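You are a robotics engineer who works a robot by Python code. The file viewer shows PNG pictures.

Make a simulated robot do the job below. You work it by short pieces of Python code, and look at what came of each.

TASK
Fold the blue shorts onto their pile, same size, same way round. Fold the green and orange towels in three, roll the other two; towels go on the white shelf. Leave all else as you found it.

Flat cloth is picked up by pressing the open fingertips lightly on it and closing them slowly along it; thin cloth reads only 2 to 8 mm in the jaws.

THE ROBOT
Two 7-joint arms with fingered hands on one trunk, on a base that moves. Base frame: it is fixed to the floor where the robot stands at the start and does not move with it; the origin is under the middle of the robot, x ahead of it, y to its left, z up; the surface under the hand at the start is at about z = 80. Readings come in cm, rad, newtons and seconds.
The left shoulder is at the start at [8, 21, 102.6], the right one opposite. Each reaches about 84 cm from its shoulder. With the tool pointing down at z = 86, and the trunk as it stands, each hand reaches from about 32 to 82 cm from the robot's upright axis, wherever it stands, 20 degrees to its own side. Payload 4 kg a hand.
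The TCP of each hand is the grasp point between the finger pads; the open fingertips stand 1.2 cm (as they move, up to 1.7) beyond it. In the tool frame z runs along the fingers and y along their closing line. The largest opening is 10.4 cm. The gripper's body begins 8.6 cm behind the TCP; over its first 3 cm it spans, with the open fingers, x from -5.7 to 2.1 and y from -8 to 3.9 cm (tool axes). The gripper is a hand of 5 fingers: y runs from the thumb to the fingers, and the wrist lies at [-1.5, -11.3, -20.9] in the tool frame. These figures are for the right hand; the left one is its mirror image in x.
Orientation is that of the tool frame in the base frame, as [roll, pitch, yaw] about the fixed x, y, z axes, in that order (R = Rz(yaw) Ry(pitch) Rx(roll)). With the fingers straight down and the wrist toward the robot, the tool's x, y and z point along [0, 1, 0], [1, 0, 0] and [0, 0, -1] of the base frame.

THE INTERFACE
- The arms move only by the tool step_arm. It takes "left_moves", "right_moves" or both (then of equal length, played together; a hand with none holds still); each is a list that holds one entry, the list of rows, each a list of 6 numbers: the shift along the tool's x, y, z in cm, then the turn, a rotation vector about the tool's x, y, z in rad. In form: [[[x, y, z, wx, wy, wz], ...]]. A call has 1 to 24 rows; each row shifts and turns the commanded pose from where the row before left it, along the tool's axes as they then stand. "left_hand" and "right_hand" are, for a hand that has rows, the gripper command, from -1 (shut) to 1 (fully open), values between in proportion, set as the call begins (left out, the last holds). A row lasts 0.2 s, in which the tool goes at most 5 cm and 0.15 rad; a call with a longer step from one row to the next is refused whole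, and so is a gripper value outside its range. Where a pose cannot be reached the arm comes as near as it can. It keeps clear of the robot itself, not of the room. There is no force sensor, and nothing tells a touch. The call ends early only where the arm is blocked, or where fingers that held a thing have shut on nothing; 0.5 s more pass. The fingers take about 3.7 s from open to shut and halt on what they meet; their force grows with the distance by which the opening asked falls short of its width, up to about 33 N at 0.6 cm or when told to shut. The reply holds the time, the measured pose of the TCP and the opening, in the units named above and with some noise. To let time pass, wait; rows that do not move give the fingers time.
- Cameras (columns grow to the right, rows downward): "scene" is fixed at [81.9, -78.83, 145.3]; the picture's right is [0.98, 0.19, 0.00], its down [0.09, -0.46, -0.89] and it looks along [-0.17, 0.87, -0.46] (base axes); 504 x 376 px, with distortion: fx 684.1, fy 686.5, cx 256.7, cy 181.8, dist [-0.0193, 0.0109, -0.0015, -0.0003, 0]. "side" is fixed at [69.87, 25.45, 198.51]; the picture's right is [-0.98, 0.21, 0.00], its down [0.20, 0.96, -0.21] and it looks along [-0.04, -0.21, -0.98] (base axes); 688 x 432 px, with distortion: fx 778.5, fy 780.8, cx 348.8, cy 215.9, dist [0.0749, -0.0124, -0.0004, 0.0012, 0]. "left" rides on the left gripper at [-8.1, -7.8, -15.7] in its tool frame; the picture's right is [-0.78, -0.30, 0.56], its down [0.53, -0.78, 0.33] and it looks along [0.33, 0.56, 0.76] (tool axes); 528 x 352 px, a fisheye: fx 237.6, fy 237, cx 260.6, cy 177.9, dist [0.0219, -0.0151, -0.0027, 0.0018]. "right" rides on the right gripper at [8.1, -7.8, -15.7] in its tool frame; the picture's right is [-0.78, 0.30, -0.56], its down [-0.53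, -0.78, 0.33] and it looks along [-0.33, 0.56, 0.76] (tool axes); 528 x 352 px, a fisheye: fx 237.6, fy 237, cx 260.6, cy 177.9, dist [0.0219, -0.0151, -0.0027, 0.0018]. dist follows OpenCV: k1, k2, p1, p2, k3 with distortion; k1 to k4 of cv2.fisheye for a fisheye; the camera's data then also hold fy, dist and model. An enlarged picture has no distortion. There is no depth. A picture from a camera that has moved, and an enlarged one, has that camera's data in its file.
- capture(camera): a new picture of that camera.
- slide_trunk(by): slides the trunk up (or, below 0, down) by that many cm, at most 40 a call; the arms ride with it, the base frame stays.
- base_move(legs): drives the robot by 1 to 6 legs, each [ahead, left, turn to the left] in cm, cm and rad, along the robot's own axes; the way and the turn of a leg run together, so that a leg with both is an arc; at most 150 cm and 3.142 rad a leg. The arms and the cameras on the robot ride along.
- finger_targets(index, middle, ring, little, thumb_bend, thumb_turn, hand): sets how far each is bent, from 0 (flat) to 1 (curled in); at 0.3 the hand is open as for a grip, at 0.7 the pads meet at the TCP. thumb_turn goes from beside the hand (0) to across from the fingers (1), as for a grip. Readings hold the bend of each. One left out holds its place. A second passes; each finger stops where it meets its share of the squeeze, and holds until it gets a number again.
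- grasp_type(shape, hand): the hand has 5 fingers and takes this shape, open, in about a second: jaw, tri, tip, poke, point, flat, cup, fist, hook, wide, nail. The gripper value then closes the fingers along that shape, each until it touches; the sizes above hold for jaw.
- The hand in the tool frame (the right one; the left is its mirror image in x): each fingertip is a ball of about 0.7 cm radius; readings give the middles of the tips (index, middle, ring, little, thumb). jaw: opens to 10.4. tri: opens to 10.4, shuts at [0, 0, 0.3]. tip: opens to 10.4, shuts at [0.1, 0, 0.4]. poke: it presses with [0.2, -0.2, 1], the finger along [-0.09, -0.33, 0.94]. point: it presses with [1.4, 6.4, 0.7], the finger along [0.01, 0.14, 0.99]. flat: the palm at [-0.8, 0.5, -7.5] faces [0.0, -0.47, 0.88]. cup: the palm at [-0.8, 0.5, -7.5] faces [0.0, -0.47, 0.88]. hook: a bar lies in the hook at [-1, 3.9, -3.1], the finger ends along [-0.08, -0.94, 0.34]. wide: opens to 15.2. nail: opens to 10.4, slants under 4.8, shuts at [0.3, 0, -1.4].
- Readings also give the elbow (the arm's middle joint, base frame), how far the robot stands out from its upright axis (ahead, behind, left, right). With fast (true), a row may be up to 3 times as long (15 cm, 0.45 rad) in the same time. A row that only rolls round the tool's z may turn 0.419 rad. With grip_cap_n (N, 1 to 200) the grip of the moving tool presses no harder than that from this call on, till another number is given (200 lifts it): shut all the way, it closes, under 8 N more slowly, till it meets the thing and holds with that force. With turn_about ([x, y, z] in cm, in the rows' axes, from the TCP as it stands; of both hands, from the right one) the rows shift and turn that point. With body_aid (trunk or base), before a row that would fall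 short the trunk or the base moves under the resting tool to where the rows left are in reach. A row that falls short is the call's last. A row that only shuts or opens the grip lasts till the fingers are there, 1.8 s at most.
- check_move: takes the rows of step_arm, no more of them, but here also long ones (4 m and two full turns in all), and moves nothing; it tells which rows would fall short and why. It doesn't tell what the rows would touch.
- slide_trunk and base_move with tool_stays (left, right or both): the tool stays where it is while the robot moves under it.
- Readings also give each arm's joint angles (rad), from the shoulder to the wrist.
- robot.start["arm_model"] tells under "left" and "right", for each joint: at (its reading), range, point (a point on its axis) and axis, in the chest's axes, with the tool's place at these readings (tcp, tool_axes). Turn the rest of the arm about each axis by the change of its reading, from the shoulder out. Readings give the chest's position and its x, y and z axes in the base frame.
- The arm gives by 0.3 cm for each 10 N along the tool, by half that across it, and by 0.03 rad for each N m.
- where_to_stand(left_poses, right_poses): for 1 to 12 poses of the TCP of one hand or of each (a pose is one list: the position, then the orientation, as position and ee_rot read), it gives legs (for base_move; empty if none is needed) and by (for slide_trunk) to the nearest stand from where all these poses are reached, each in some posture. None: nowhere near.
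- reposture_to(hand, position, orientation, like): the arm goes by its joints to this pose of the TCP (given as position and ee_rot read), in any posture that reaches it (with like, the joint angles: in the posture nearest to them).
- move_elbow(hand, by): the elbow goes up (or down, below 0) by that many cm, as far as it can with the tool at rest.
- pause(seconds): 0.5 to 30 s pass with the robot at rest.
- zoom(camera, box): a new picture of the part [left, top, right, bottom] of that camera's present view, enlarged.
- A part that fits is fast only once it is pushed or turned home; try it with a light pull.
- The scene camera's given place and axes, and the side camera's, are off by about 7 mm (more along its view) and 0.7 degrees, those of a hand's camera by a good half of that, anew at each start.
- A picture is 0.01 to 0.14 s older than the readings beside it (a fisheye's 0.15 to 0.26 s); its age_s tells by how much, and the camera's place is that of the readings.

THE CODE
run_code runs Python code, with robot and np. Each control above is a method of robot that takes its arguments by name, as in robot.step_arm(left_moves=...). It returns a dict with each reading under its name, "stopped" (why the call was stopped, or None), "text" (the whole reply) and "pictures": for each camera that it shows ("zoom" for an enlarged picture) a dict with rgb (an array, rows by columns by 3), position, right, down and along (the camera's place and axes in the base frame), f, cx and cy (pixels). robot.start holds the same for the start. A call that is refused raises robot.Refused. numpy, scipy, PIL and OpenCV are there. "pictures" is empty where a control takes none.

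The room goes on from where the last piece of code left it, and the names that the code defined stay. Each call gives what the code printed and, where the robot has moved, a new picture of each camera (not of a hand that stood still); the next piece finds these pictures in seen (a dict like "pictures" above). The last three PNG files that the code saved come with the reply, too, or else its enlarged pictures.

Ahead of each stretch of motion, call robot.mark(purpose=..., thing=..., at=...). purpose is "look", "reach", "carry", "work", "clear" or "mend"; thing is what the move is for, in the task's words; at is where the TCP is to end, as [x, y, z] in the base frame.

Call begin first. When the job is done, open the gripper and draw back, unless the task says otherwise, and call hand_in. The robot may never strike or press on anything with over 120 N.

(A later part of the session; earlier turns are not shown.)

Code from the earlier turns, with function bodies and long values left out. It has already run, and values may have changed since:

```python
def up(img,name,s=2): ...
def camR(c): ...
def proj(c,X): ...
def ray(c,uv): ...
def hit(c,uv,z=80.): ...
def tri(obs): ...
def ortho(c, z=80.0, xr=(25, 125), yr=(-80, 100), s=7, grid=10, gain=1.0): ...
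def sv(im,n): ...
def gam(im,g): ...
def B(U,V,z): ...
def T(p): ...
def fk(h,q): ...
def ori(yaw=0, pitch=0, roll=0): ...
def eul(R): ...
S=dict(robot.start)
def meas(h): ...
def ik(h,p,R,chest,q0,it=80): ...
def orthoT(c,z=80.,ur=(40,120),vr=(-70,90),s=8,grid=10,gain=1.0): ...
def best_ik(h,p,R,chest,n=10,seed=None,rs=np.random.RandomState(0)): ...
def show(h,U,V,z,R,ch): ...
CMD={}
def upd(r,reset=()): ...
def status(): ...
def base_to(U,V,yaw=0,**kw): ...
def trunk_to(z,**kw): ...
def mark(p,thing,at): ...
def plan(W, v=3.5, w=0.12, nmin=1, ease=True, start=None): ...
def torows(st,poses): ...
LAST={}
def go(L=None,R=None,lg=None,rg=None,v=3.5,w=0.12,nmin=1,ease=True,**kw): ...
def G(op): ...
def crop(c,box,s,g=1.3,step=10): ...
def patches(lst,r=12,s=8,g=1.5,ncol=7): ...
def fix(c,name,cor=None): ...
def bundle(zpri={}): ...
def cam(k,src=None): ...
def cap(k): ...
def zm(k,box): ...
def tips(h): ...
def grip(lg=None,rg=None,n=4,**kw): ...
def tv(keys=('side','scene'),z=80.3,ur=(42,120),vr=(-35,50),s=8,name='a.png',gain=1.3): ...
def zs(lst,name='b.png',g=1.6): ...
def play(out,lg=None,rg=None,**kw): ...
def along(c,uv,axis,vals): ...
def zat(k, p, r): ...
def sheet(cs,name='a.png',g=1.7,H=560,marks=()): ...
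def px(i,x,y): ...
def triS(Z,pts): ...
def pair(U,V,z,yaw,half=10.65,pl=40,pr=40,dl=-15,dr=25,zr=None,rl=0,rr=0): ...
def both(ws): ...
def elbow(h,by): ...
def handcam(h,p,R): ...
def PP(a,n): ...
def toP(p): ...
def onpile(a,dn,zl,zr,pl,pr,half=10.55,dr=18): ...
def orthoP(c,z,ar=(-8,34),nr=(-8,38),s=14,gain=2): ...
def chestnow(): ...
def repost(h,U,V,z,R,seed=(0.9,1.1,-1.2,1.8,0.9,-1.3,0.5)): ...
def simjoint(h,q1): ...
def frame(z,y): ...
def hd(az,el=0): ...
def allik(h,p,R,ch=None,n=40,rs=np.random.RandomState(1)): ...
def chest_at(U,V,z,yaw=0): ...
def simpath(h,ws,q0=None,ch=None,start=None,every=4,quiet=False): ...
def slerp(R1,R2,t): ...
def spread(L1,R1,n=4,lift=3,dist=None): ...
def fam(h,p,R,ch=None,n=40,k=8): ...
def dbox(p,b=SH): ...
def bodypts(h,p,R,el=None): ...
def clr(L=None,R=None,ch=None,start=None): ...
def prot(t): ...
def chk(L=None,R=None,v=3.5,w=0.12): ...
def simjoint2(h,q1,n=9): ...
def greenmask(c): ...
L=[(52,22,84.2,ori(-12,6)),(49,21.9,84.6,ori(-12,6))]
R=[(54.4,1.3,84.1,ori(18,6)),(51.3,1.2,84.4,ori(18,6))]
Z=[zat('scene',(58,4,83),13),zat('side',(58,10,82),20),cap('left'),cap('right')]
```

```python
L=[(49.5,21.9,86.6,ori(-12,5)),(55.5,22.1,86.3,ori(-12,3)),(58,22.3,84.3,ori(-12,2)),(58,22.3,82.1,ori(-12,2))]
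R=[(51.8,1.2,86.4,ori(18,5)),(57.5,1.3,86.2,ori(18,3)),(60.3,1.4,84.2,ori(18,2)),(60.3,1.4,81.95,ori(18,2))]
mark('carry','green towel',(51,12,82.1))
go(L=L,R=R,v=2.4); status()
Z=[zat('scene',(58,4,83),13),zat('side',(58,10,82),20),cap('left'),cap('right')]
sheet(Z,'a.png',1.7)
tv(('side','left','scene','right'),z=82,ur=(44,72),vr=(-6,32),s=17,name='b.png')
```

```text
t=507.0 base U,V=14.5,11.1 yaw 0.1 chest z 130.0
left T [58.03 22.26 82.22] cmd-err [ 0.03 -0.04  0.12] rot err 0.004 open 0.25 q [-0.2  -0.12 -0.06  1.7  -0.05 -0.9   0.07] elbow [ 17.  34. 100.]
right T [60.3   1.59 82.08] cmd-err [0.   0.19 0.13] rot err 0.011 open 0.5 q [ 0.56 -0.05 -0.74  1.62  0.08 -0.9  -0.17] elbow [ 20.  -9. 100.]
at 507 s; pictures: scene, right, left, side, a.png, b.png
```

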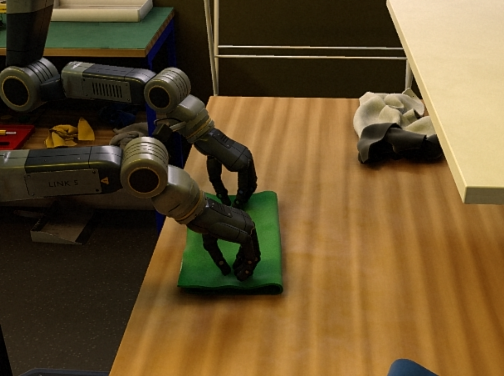

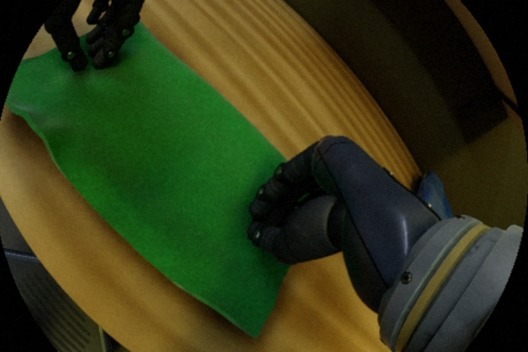

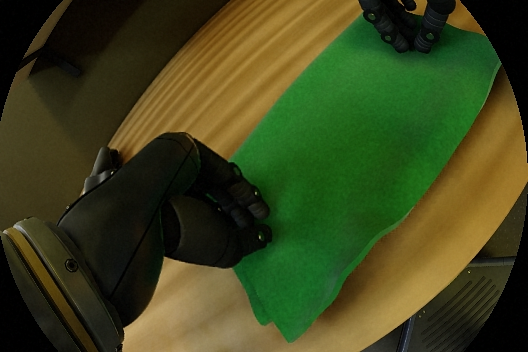

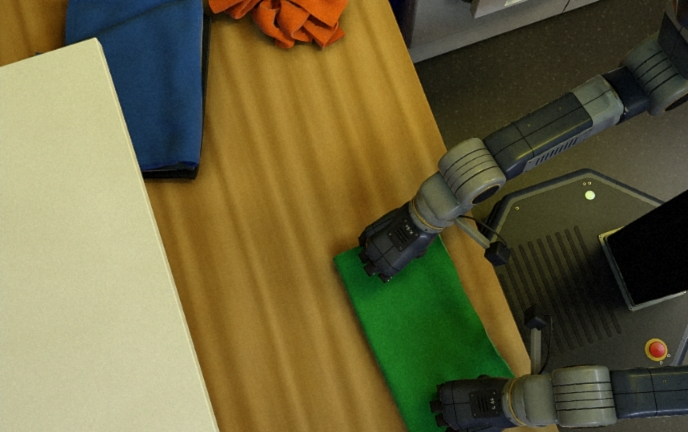

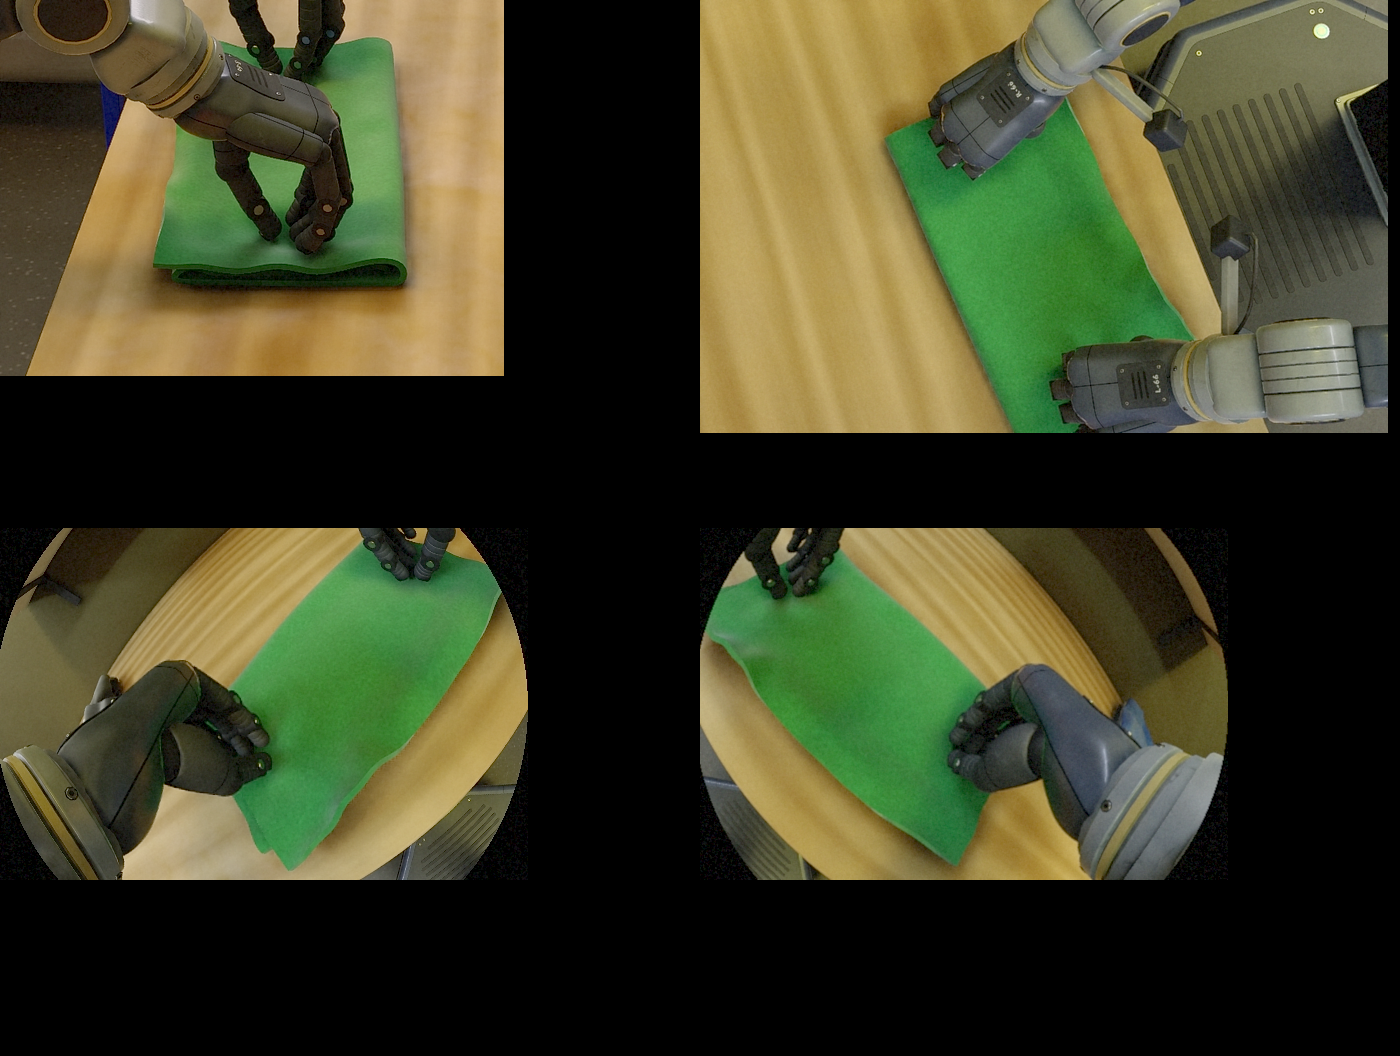

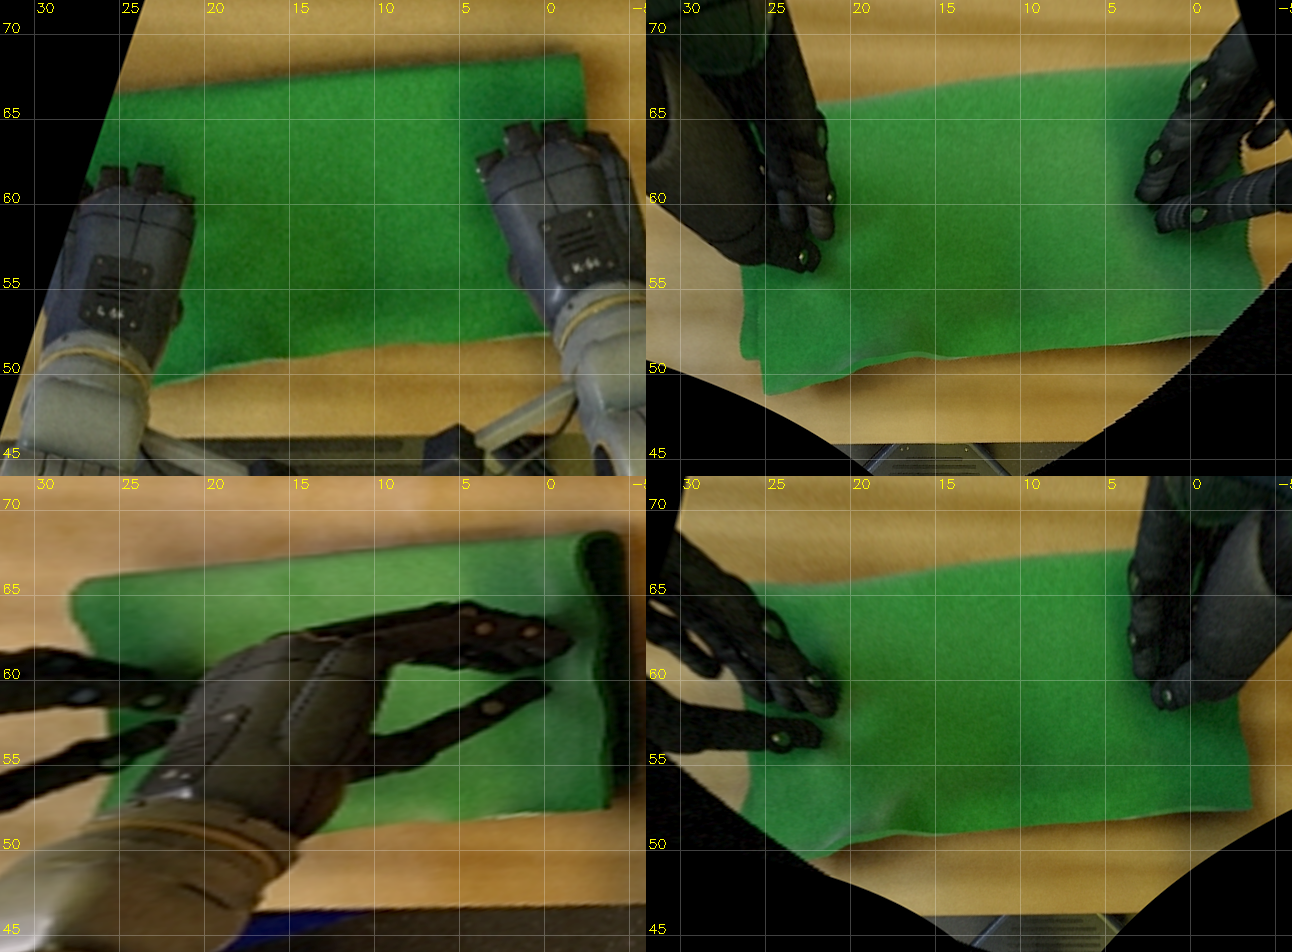

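```python
go(L=[(59.0,22.2,82.1,ori(-16,2))],R=[(59.3,1.3,81.95,ori(14,2))],v=1.2)
base_to(6.2,11.1,0.1); status()
Z=[zat('scene',(50,2,82),11),zat('side',(50,10,82),20),cap('left'),cap('right')]
sheet(Z,'a.png',1.7,marks=[(46.3,-3,80),(44,-3,81)])
tv(('side','left'),z=82,ur=(36,64),vr=(-6,32),s=17,name='b.png')
```

```text
t=510.0 base U,V=6.9,12.2 yaw 0.1 chest z 130.0
left T [50.8  22.22 82.18] cmd-err [0. 0. 0.] rot err 0.000 open 0.03 q [-0.2  -0.08 -0.03  1.66  0.04 -0.9  -0.07] elbow [ 10.  34. 100.]
right T [51.18  1.48 82.03] cmd-err [0. 0. 0.] rot err 0.000 open 0.53 q [ 0.56 -0.1  -0.74  1.65 -0.01 -0.89 -0.09] elbow [ 10.  -8. 100.]
at 510 s; pictures: scene, right, left, side, a.png, b.png
```

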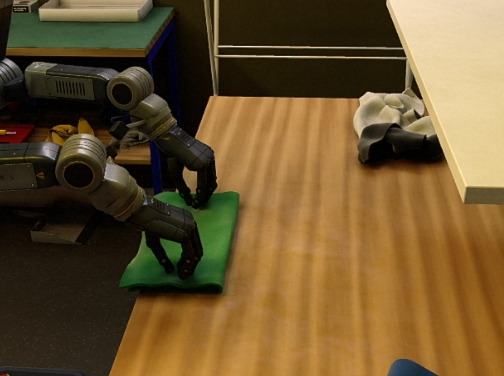

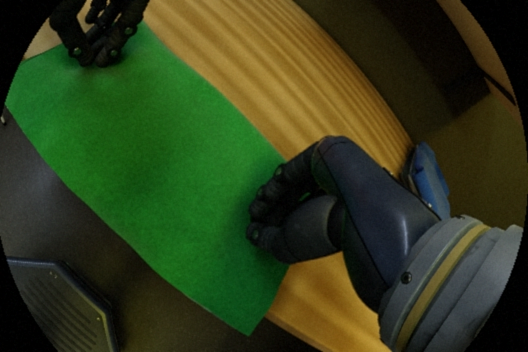

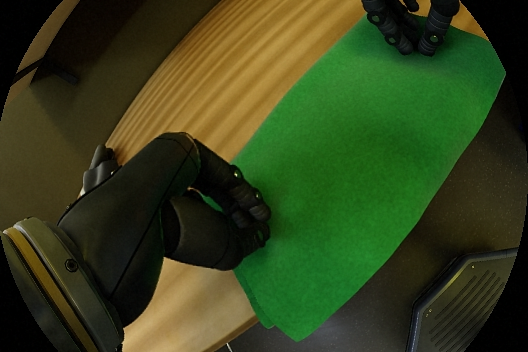

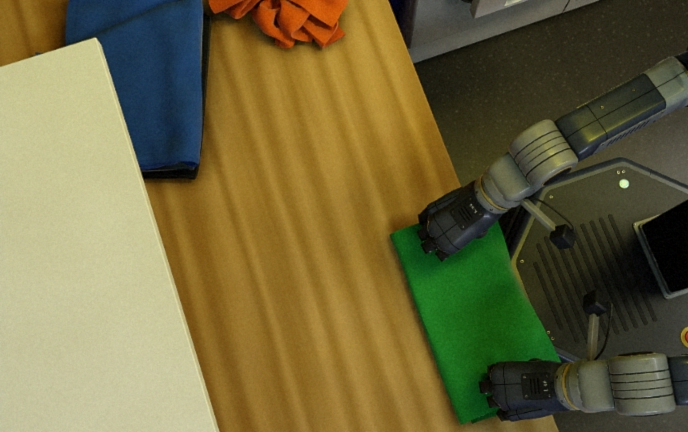

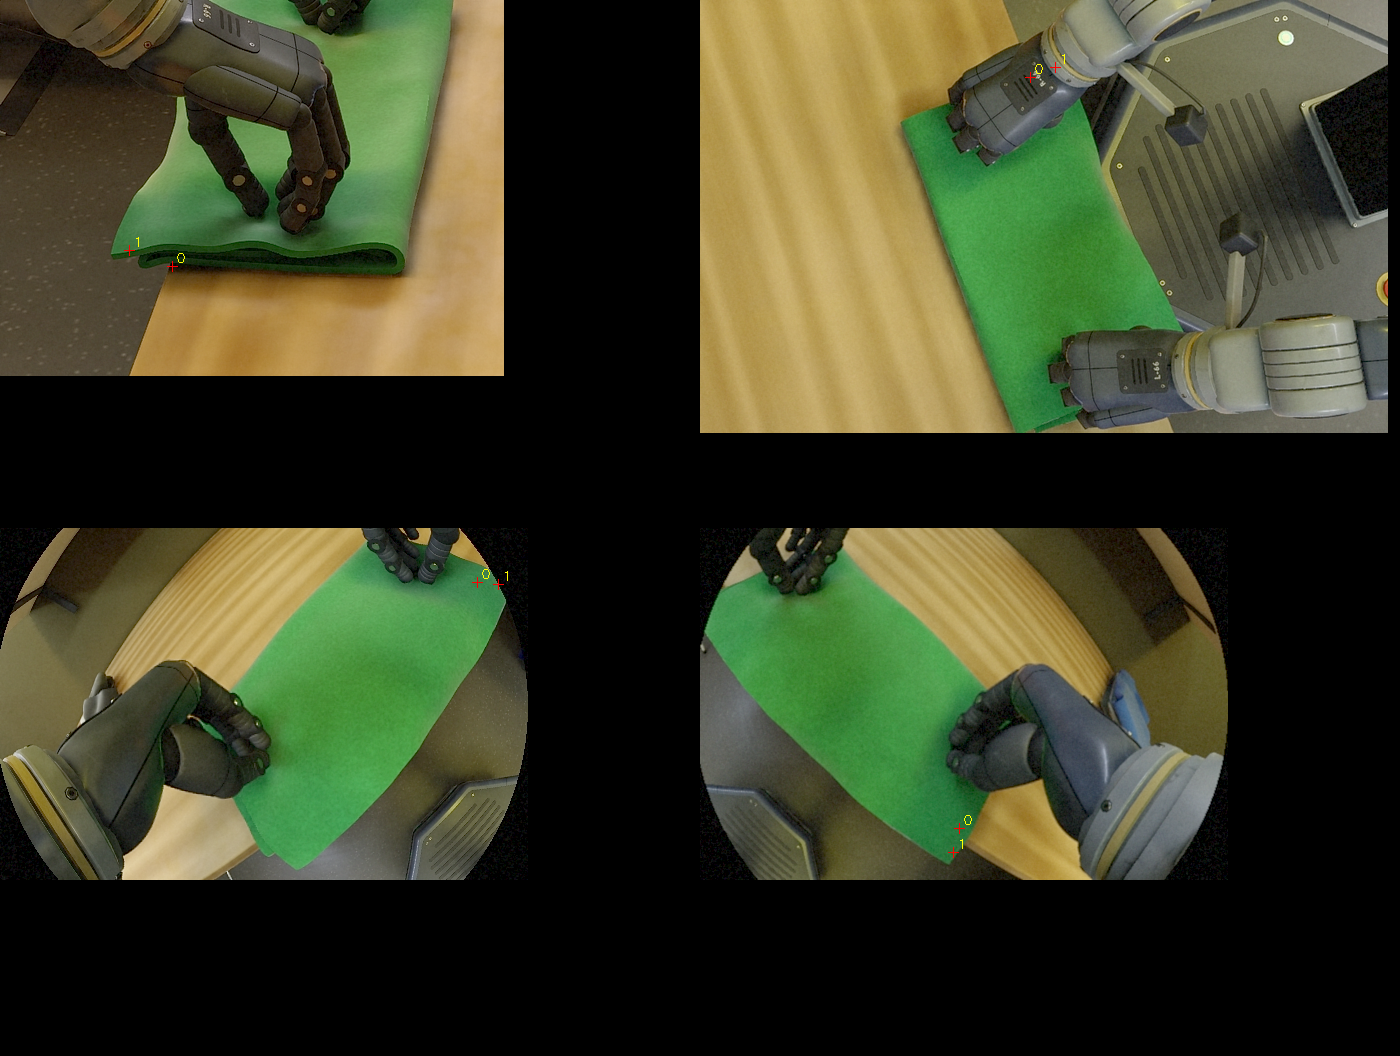

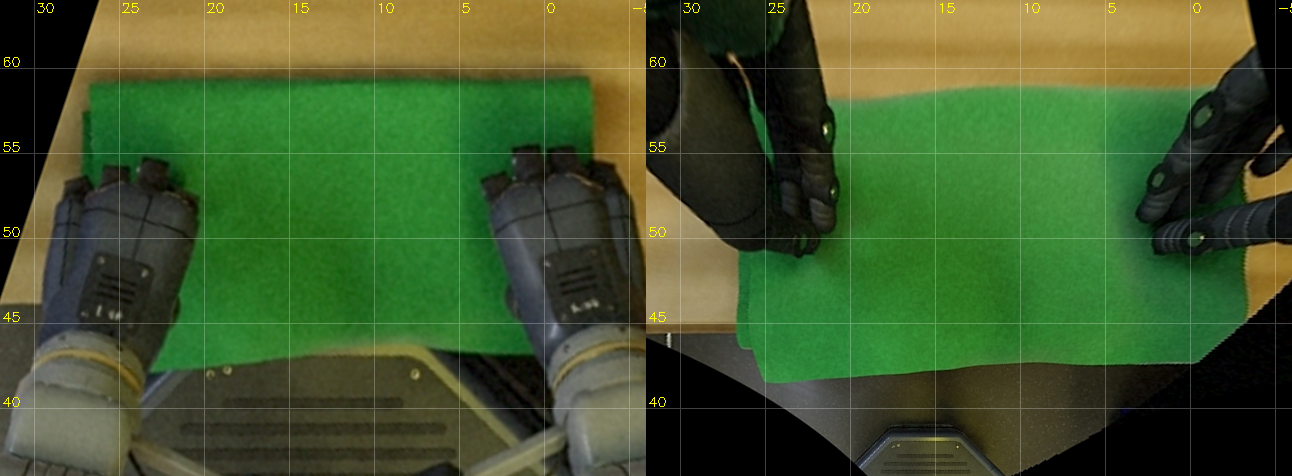

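```python
L1=[(50.6,22.2,86,ori(-16,5))]
L2=[(45.5,22.3,89,ori(-16,28)),(40,22.3,86.3,ori(-16,46)),(39.6,22.3,82,ori(-16,50)),(43,22.3,81.4,ori(-16,50)),(47.4,22.3,81.5,ori(-16,50))]
simpath('left',L1+L2)
if chk(L=L1+L2):
    mark('reach','green towel',(47.4,22.3,83.2))
    go(L=L1,v=3); go(L=L2,lg=G(8),v=2.4,w=0.12); status(); print(tips('left'))
    Z=[zat('scene',(46,22,82),10),zat('left',(46,22,81),10),cap('left'),cap('right')]
    sheet(Z,'a.png',1.9)
```

```text
[51. 22. 84.] [-0.19 -0.08 -0.03  1.71  0.05 -0.93 -0.07] e0.0 elbow [ 10.  34. 100.]
  [46. 22. 89.] [-0.21 -0.47 -0.03  1.94  0.09 -0.41 -0.11] e0.0 elbow [ -1.  36. 104.]
  [40. 22. 85.] [-0.3  -0.68 -0.05  1.56  0.11  0.6  -0.11] e0.0 elbow [ -5.  39. 108.]
  [47. 22. 82.] [-0.38 -0.41  0.06  1.31  0.07  0.62 -0.03] e0.0 elbow [  2.  38. 103.]
13 rows; every row is in reach
t=514.1 base U,V=6.9,12.2 yaw 0.1 chest z 130.0
left T [47.41 22.26 81.48] cmd-err [ 0.01 -0.04 -0.02] rot err 0.003 open 8.01 q [-0.33 -0.41  0.04  1.31  0.04  0.61 -0.02] elbow [  2.  37. 103.]
right T [51.17  1.49 82.1 ] cmd-err [-0.02  0.01  0.07] rot err 0.001 open 0.14 q [ 0.56 -0.1  -0.74  1.66 -0.01 -0.9  -0.09] elbow [ 10.  -8. 100.]
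[[50.38 20.76 84.78]
 [50.95 22.37 84.79]
 [51.13 24.   85.16]
 [50.49 25.74 86.09]
 [44.69 23.06 77.57]]
at 514 s; pictures: scene, right, left, side, a.png
```

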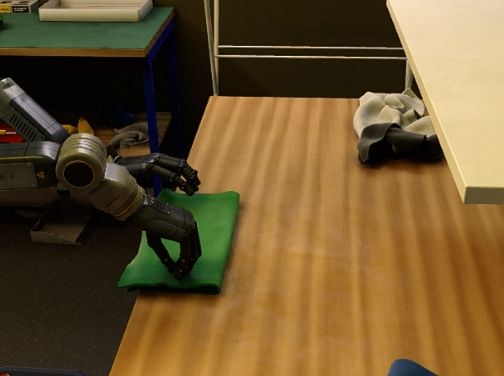

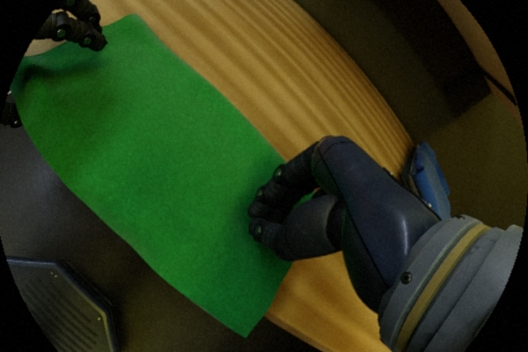

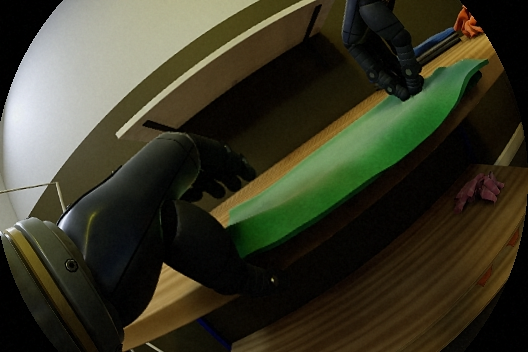

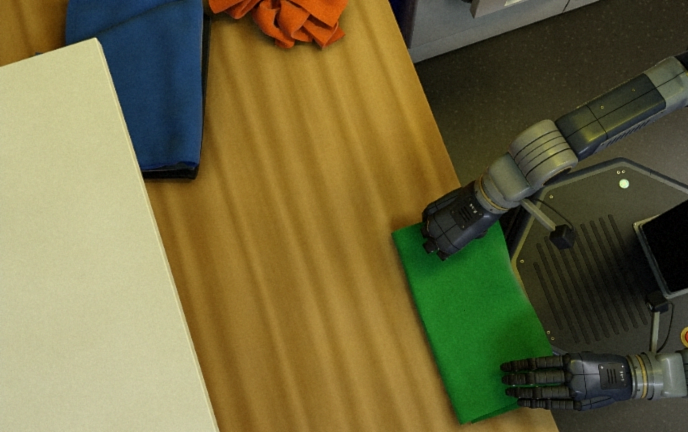

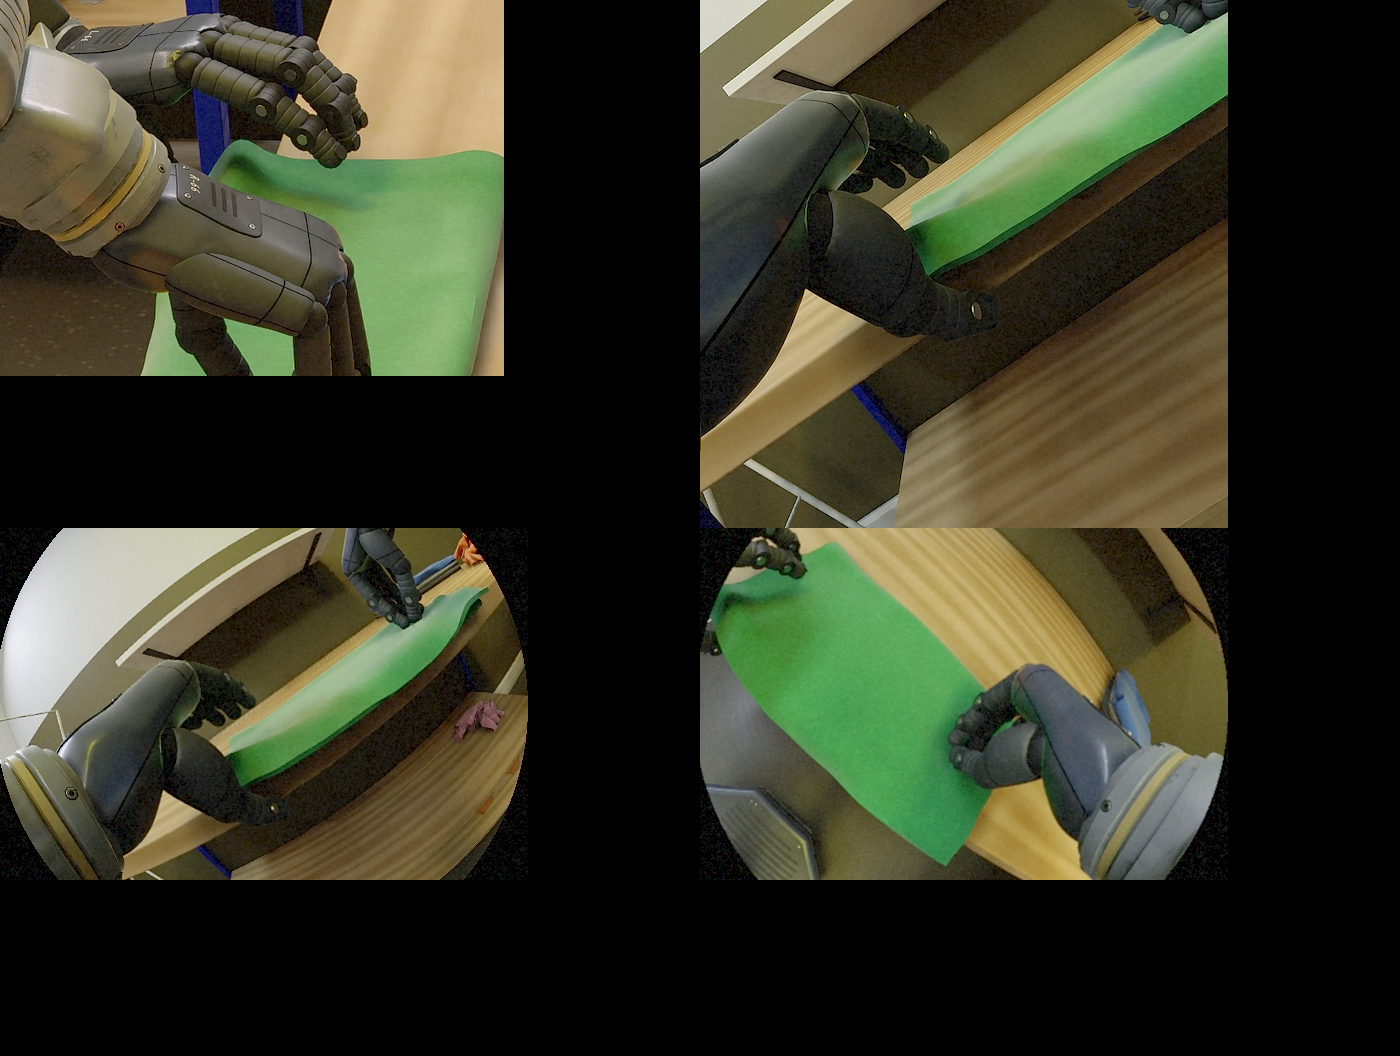

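```python
go(L=[(47.6,22.3,83.0,ori(-16,55))],v=1.5)
go(L=[(46.3,22.6,83.0,ori(-16,58))],lg=-1,nmin=10,ease=False,grip_cap_n=22)
grip(lg=-1,n=2); status(); print(tips('left'))
Z=[zat('scene',(46,22,82),10),zat('left',(46,22,82),8),cap('left'),cap('right')]
sheet(Z,'a.png',2.0)
```

```text
t=518.5 base U,V=6.9,12.2 yaw 0.1 chest z 130.0
left T [46.29 22.56 82.97] cmd-err [-0.01 -0.04 -0.03] rot err 0.006 open 1.34 q [-0.33 -0.41  0.03  1.24  0.04  0.83 -0.01] elbow [  1.  37. 103.]
right T [51.16  1.49 82.11] cmd-err [-0.03  0.01  0.08] rot err 0.001 open 0.14 q [ 0.56 -0.1  -0.74  1.66 -0.01 -0.9  -0.09] elbow [ 10.  -8. 100.]
[[46.05 22.15 82.56]
 [46.9  23.53 82.64]
 [47.06 25.26 82.88]
 [48.43 26.4  86.86]
 [44.7  22.95 79.77]]
at 519 s; pictures: scene, left, side, a.png
```

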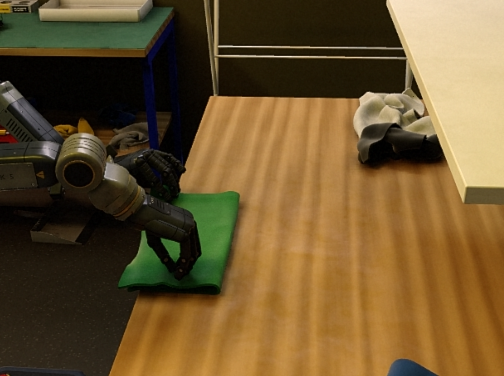

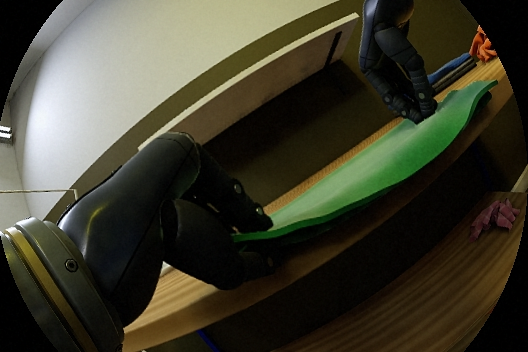

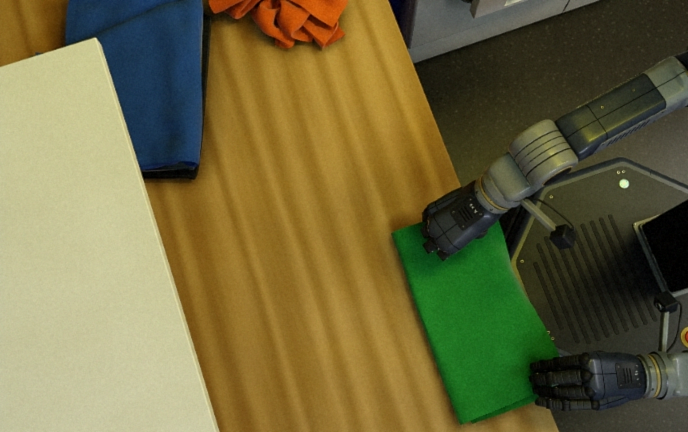

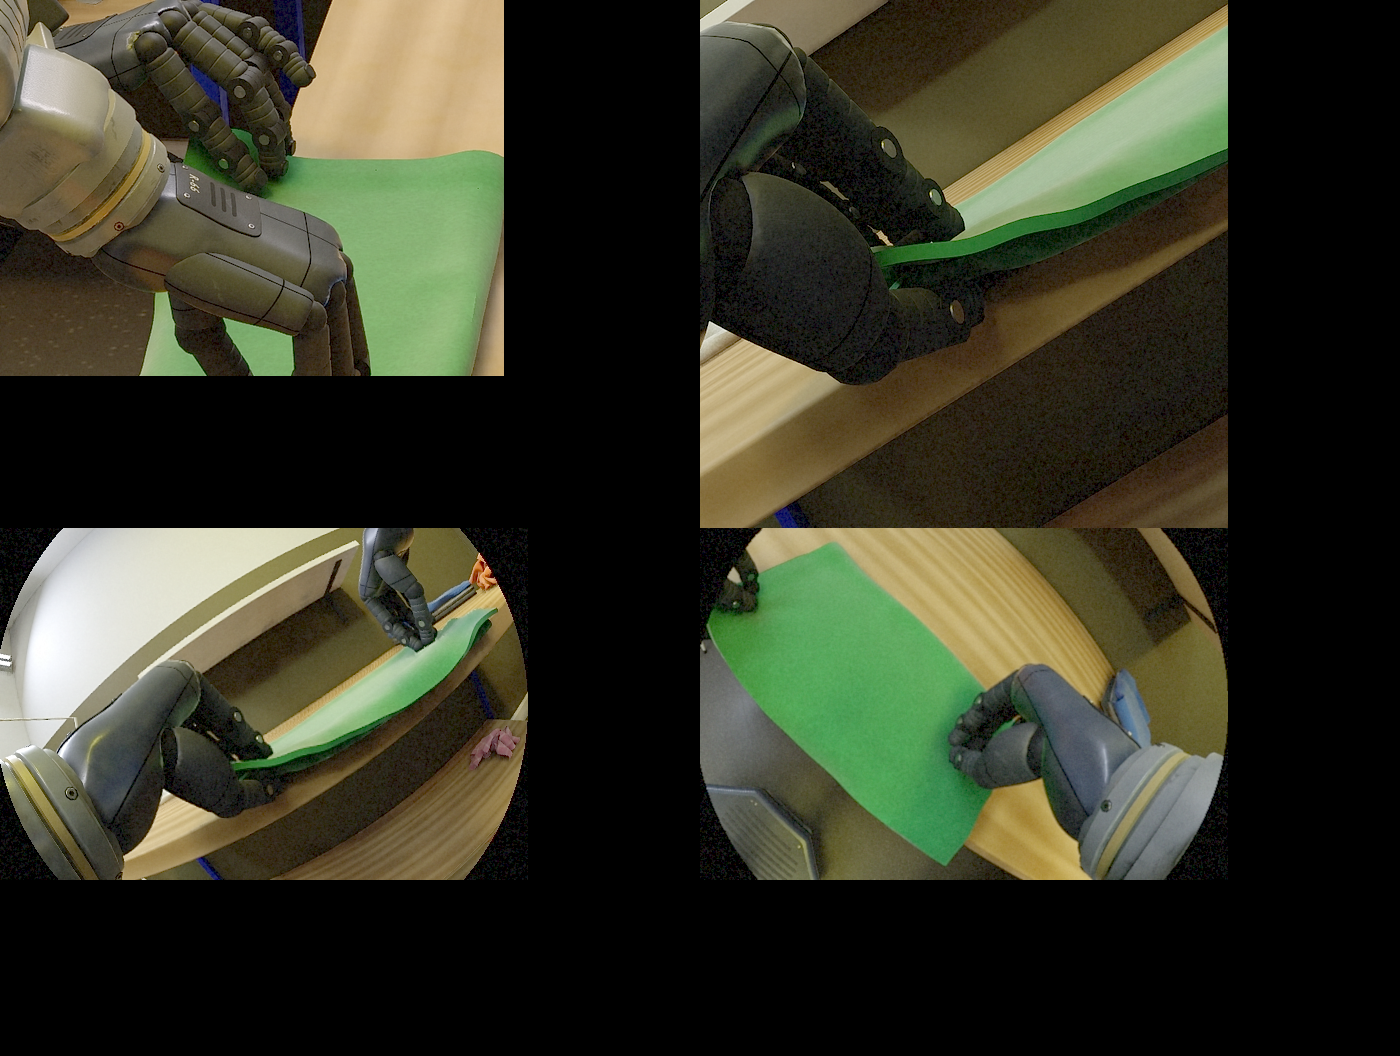

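```python
status()
import inspect
```

```text
t=518.5 base U,V=6.9,12.2 yaw 0.1 chest z 130.0
left T [46.29 22.56 82.97] cmd-err [-0.01 -0.04 -0.03] rot err 0.006 open 1.34 q [-0.33 -0.41  0.03  1.24  0.04  0.83 -0.01] elbow [  1.  37. 103.]
right T [51.16  1.49 82.11] cmd-err [-0.03  0.01  0.08] rot err 0.001 open 0.14 q [ 0.56 -0.1  -0.74  1.66 -0.01 -0.9  -0.09] elbow [ 10.  -8. 100.]
at 519 s; pictures: none, as the robot has not moved
```

```python
cs=[zat('scene',(48,12,82),20),zat('side',(50,12,82),22),cap('left'),cap('right')]
sheet(cs,'a.png')
print([c['rgb'].shape for c in cs])
print(tips('left'),tips('right'))
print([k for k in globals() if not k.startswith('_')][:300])
```

```text
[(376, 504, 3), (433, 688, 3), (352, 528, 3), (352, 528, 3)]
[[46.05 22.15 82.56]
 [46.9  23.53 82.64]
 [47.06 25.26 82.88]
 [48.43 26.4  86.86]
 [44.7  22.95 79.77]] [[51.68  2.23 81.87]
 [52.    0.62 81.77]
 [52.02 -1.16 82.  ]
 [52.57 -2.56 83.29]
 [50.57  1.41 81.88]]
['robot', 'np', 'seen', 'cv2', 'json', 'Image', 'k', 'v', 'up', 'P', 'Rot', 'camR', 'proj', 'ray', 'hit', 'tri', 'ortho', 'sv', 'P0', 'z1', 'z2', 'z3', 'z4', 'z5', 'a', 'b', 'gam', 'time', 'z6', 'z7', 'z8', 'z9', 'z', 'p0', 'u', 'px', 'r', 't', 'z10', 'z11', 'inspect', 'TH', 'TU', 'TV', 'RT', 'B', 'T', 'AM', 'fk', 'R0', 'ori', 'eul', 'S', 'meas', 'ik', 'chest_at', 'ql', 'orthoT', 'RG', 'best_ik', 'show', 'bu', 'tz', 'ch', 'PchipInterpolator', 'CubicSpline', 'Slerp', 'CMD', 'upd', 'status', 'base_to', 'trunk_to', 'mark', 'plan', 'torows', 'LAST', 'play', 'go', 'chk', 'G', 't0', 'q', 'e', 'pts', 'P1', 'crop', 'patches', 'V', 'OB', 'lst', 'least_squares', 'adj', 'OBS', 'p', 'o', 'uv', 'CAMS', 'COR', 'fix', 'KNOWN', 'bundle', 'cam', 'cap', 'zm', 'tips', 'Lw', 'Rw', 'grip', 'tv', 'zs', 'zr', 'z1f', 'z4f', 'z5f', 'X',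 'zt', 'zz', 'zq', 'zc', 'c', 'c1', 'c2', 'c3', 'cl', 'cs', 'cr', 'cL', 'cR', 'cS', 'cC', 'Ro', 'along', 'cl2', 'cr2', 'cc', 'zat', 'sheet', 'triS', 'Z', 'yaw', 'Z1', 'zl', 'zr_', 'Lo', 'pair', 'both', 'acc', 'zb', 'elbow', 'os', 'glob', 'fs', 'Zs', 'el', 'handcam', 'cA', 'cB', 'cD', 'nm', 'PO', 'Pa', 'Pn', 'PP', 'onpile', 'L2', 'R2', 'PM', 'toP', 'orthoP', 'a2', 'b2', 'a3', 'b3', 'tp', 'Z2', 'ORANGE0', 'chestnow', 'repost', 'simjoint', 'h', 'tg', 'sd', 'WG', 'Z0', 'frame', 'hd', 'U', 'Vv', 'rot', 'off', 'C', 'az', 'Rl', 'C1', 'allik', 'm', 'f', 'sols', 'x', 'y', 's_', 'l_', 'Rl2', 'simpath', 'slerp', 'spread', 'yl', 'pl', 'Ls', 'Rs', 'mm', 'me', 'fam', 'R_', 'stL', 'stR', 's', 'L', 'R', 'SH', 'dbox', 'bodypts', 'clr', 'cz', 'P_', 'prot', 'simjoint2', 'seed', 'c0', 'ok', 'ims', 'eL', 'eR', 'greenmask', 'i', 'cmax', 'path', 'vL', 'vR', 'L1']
at 519 s; pictures: a.png
```

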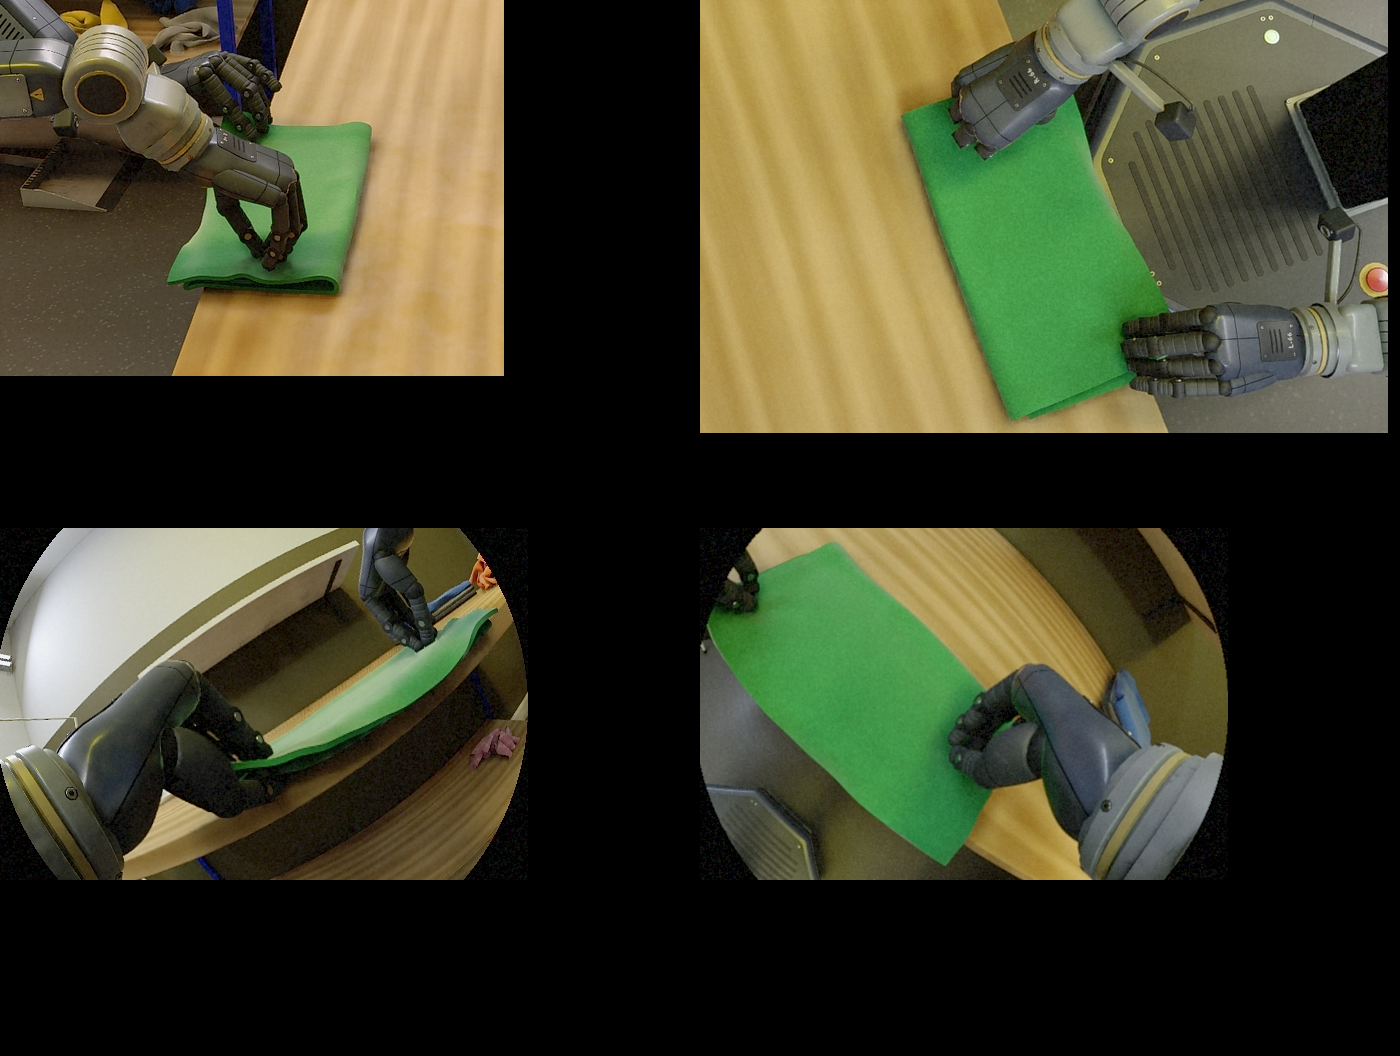

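```python
cs=[zat('left',(45.5,22.5,81.5),5),zat('right',(45.5,22.5,81.5),6),zat('side',(46,22.5,82),7),zat('scene',(47,22,82),8)]
sheet(cs,'a.png',g=2.0)
print(LAST['r']['text'])
```

```text
clock: 518.5
left_position: [43.33, 27.82, 82.97]
left_ee_rot: [2.129, 0.005, 1.412]
left_opening: 1.34
left_shape: jaw
left_bend: [0.72, 0.72, 0.72, 0.48, 0.55, 1.0]
left_fingertips: [[-0.46, -0.41, 0.12], [1.1, -0.1, 0.45], [2.81, -0.06, 0.05], [4.26, 3.86, -1.21], [-0.04, -3.58, 0.31]]
left_joint angles: [-0.333, -0.414, 0.033, 1.237, 0.037, 0.834, -0.01]
left_elbow: [-3.0, 37.1, 103.4]
right_position: [50.63, 7.47, 82.11]
right_ee_rot: [3.103, -0.002, 1.934]
right_opening: 0.14
right_shape: jaw
right_bend: [0.7, 0.7, 0.71, 0.71, 0.71, 1.0]
right_fingertips: [[0.59, 0.68, 0.27], [-1.05, 0.59, 0.36], [-2.79, 0.19, 0.11], [-4.27, 0.43, -1.17], [0.06, -0.6, 0.21]]
right_joint angles: [0.564, -0.099, -0.74, 1.655, -0.007, -0.897, -0.091]
right_elbow: [11.0, -6.8, 100.3]
left joints allow a turn about the tool's z of: [1.92, -1.396]
trunk travel left (down, up): [-67.5, 16.5]
robot x, y, heading: [5.45, 12.95, 0.119]
stands out: [50.0, 27.0, 32.0, 30.0]
chest position: [5.26, 12.45, 130.02]
chest axes: [[0.9931, 0.1176, -0.0009], [-0.1176, 0.9931, -0.0002], [0.0009, 0.0003, 1.0]]
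at 519 s; pictures: a.png
```

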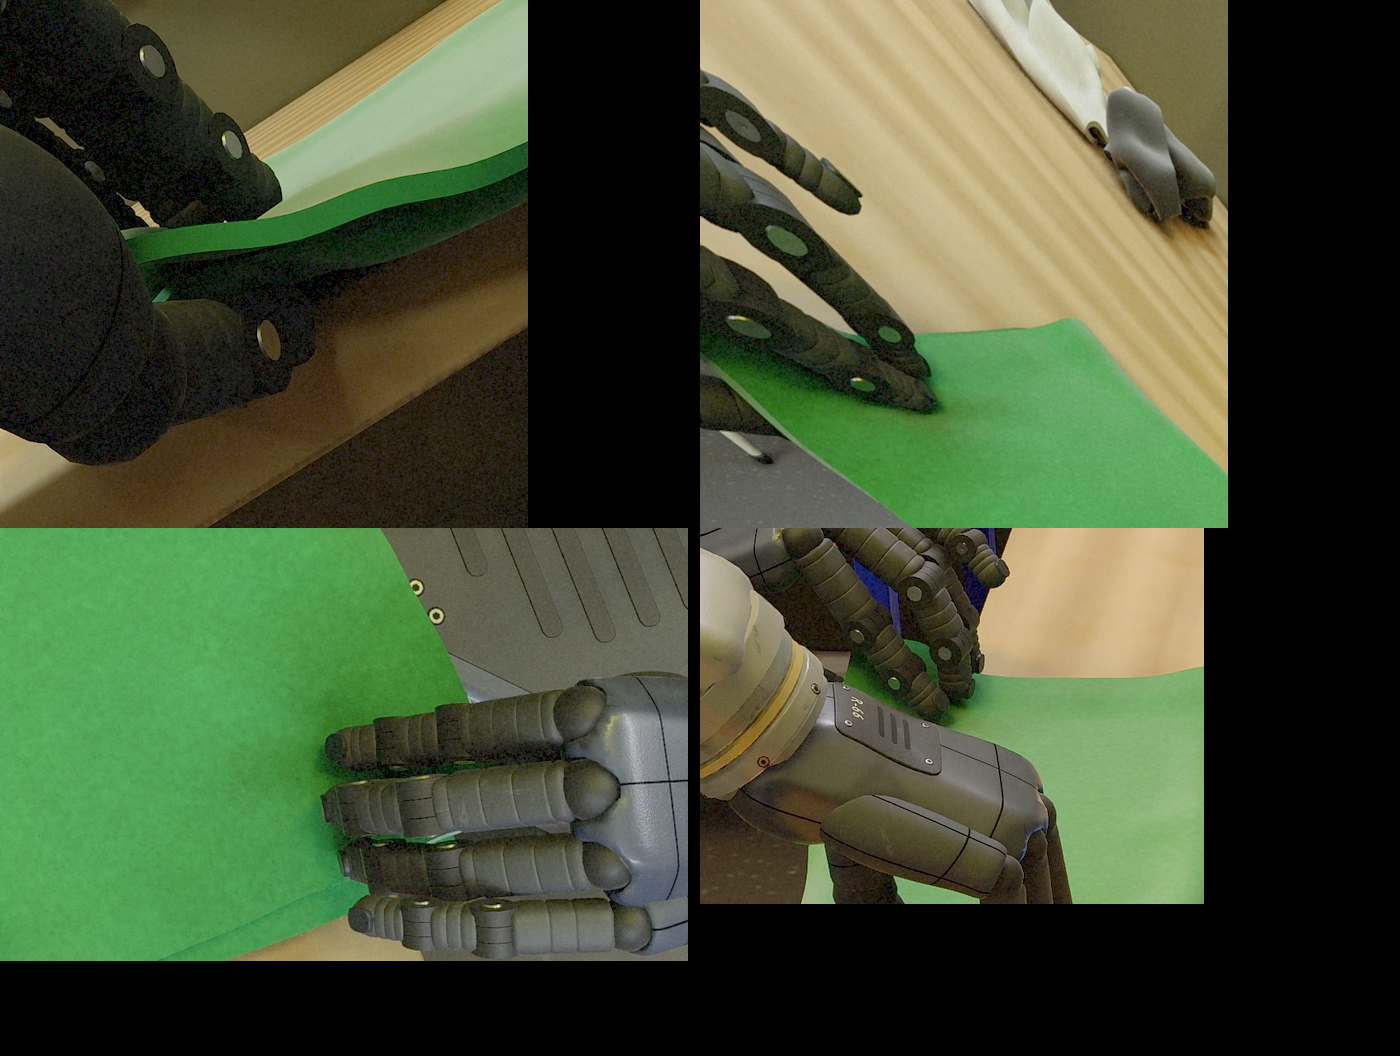

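```python
print(T(CMD['left'][0]),T(CMD['right'][0]))
L=[(44.3,22.6,83.1,ori(-16,58))]; R=[(49.2,1.5,82.05,ori(14,2))]
if chk(L=L,R=R):
    mark('work','green towel',(44.3,22.6,83.1))
    go(L=L,R=R,lg=-1,nmin=5)
status(); print(tips('left')); print(S['left_bend'])
cs=[zat('left',(44,22.5,82),6),zat('right',(44,22.5,82),7),zat('side',(50,12,82),22),zat('scene',(48,12,82),20)]
sheet(cs,'a.png',g=2.0)
```

```text
[46.3 22.6 83. ] [51.18  1.48 82.03]
3 rows; every row is in reach
t=520.3 base U,V=6.9,12.2 yaw 0.1 chest z 130.0
left T [44.3  22.58 83.1 ] cmd-err [-0.   -0.02  0.  ] rot err 0.006 open 0.22 q [-0.32 -0.47  0.    1.26  0.05  0.86 -0.03] elbow [  0.  37. 104.]
right T [49.22  1.5  82.16] cmd-err [0.02 0.   0.11] rot err 0.005 open 0.14 q [ 0.56 -0.19 -0.7   1.71 -0.02 -0.88 -0.15] elbow [  8.  -7. 101.]
[[44.41 21.89 82.81]
 [44.91 23.55 82.77]
 [45.07 25.28 83.01]
 [44.56 26.87 83.82]
 [43.44 22.65 81.23]]
[0.71, 0.72, 0.72, 0.72, 0.62, 1.0]
at 520 s; pictures: scene, right, left, side, a.png
```

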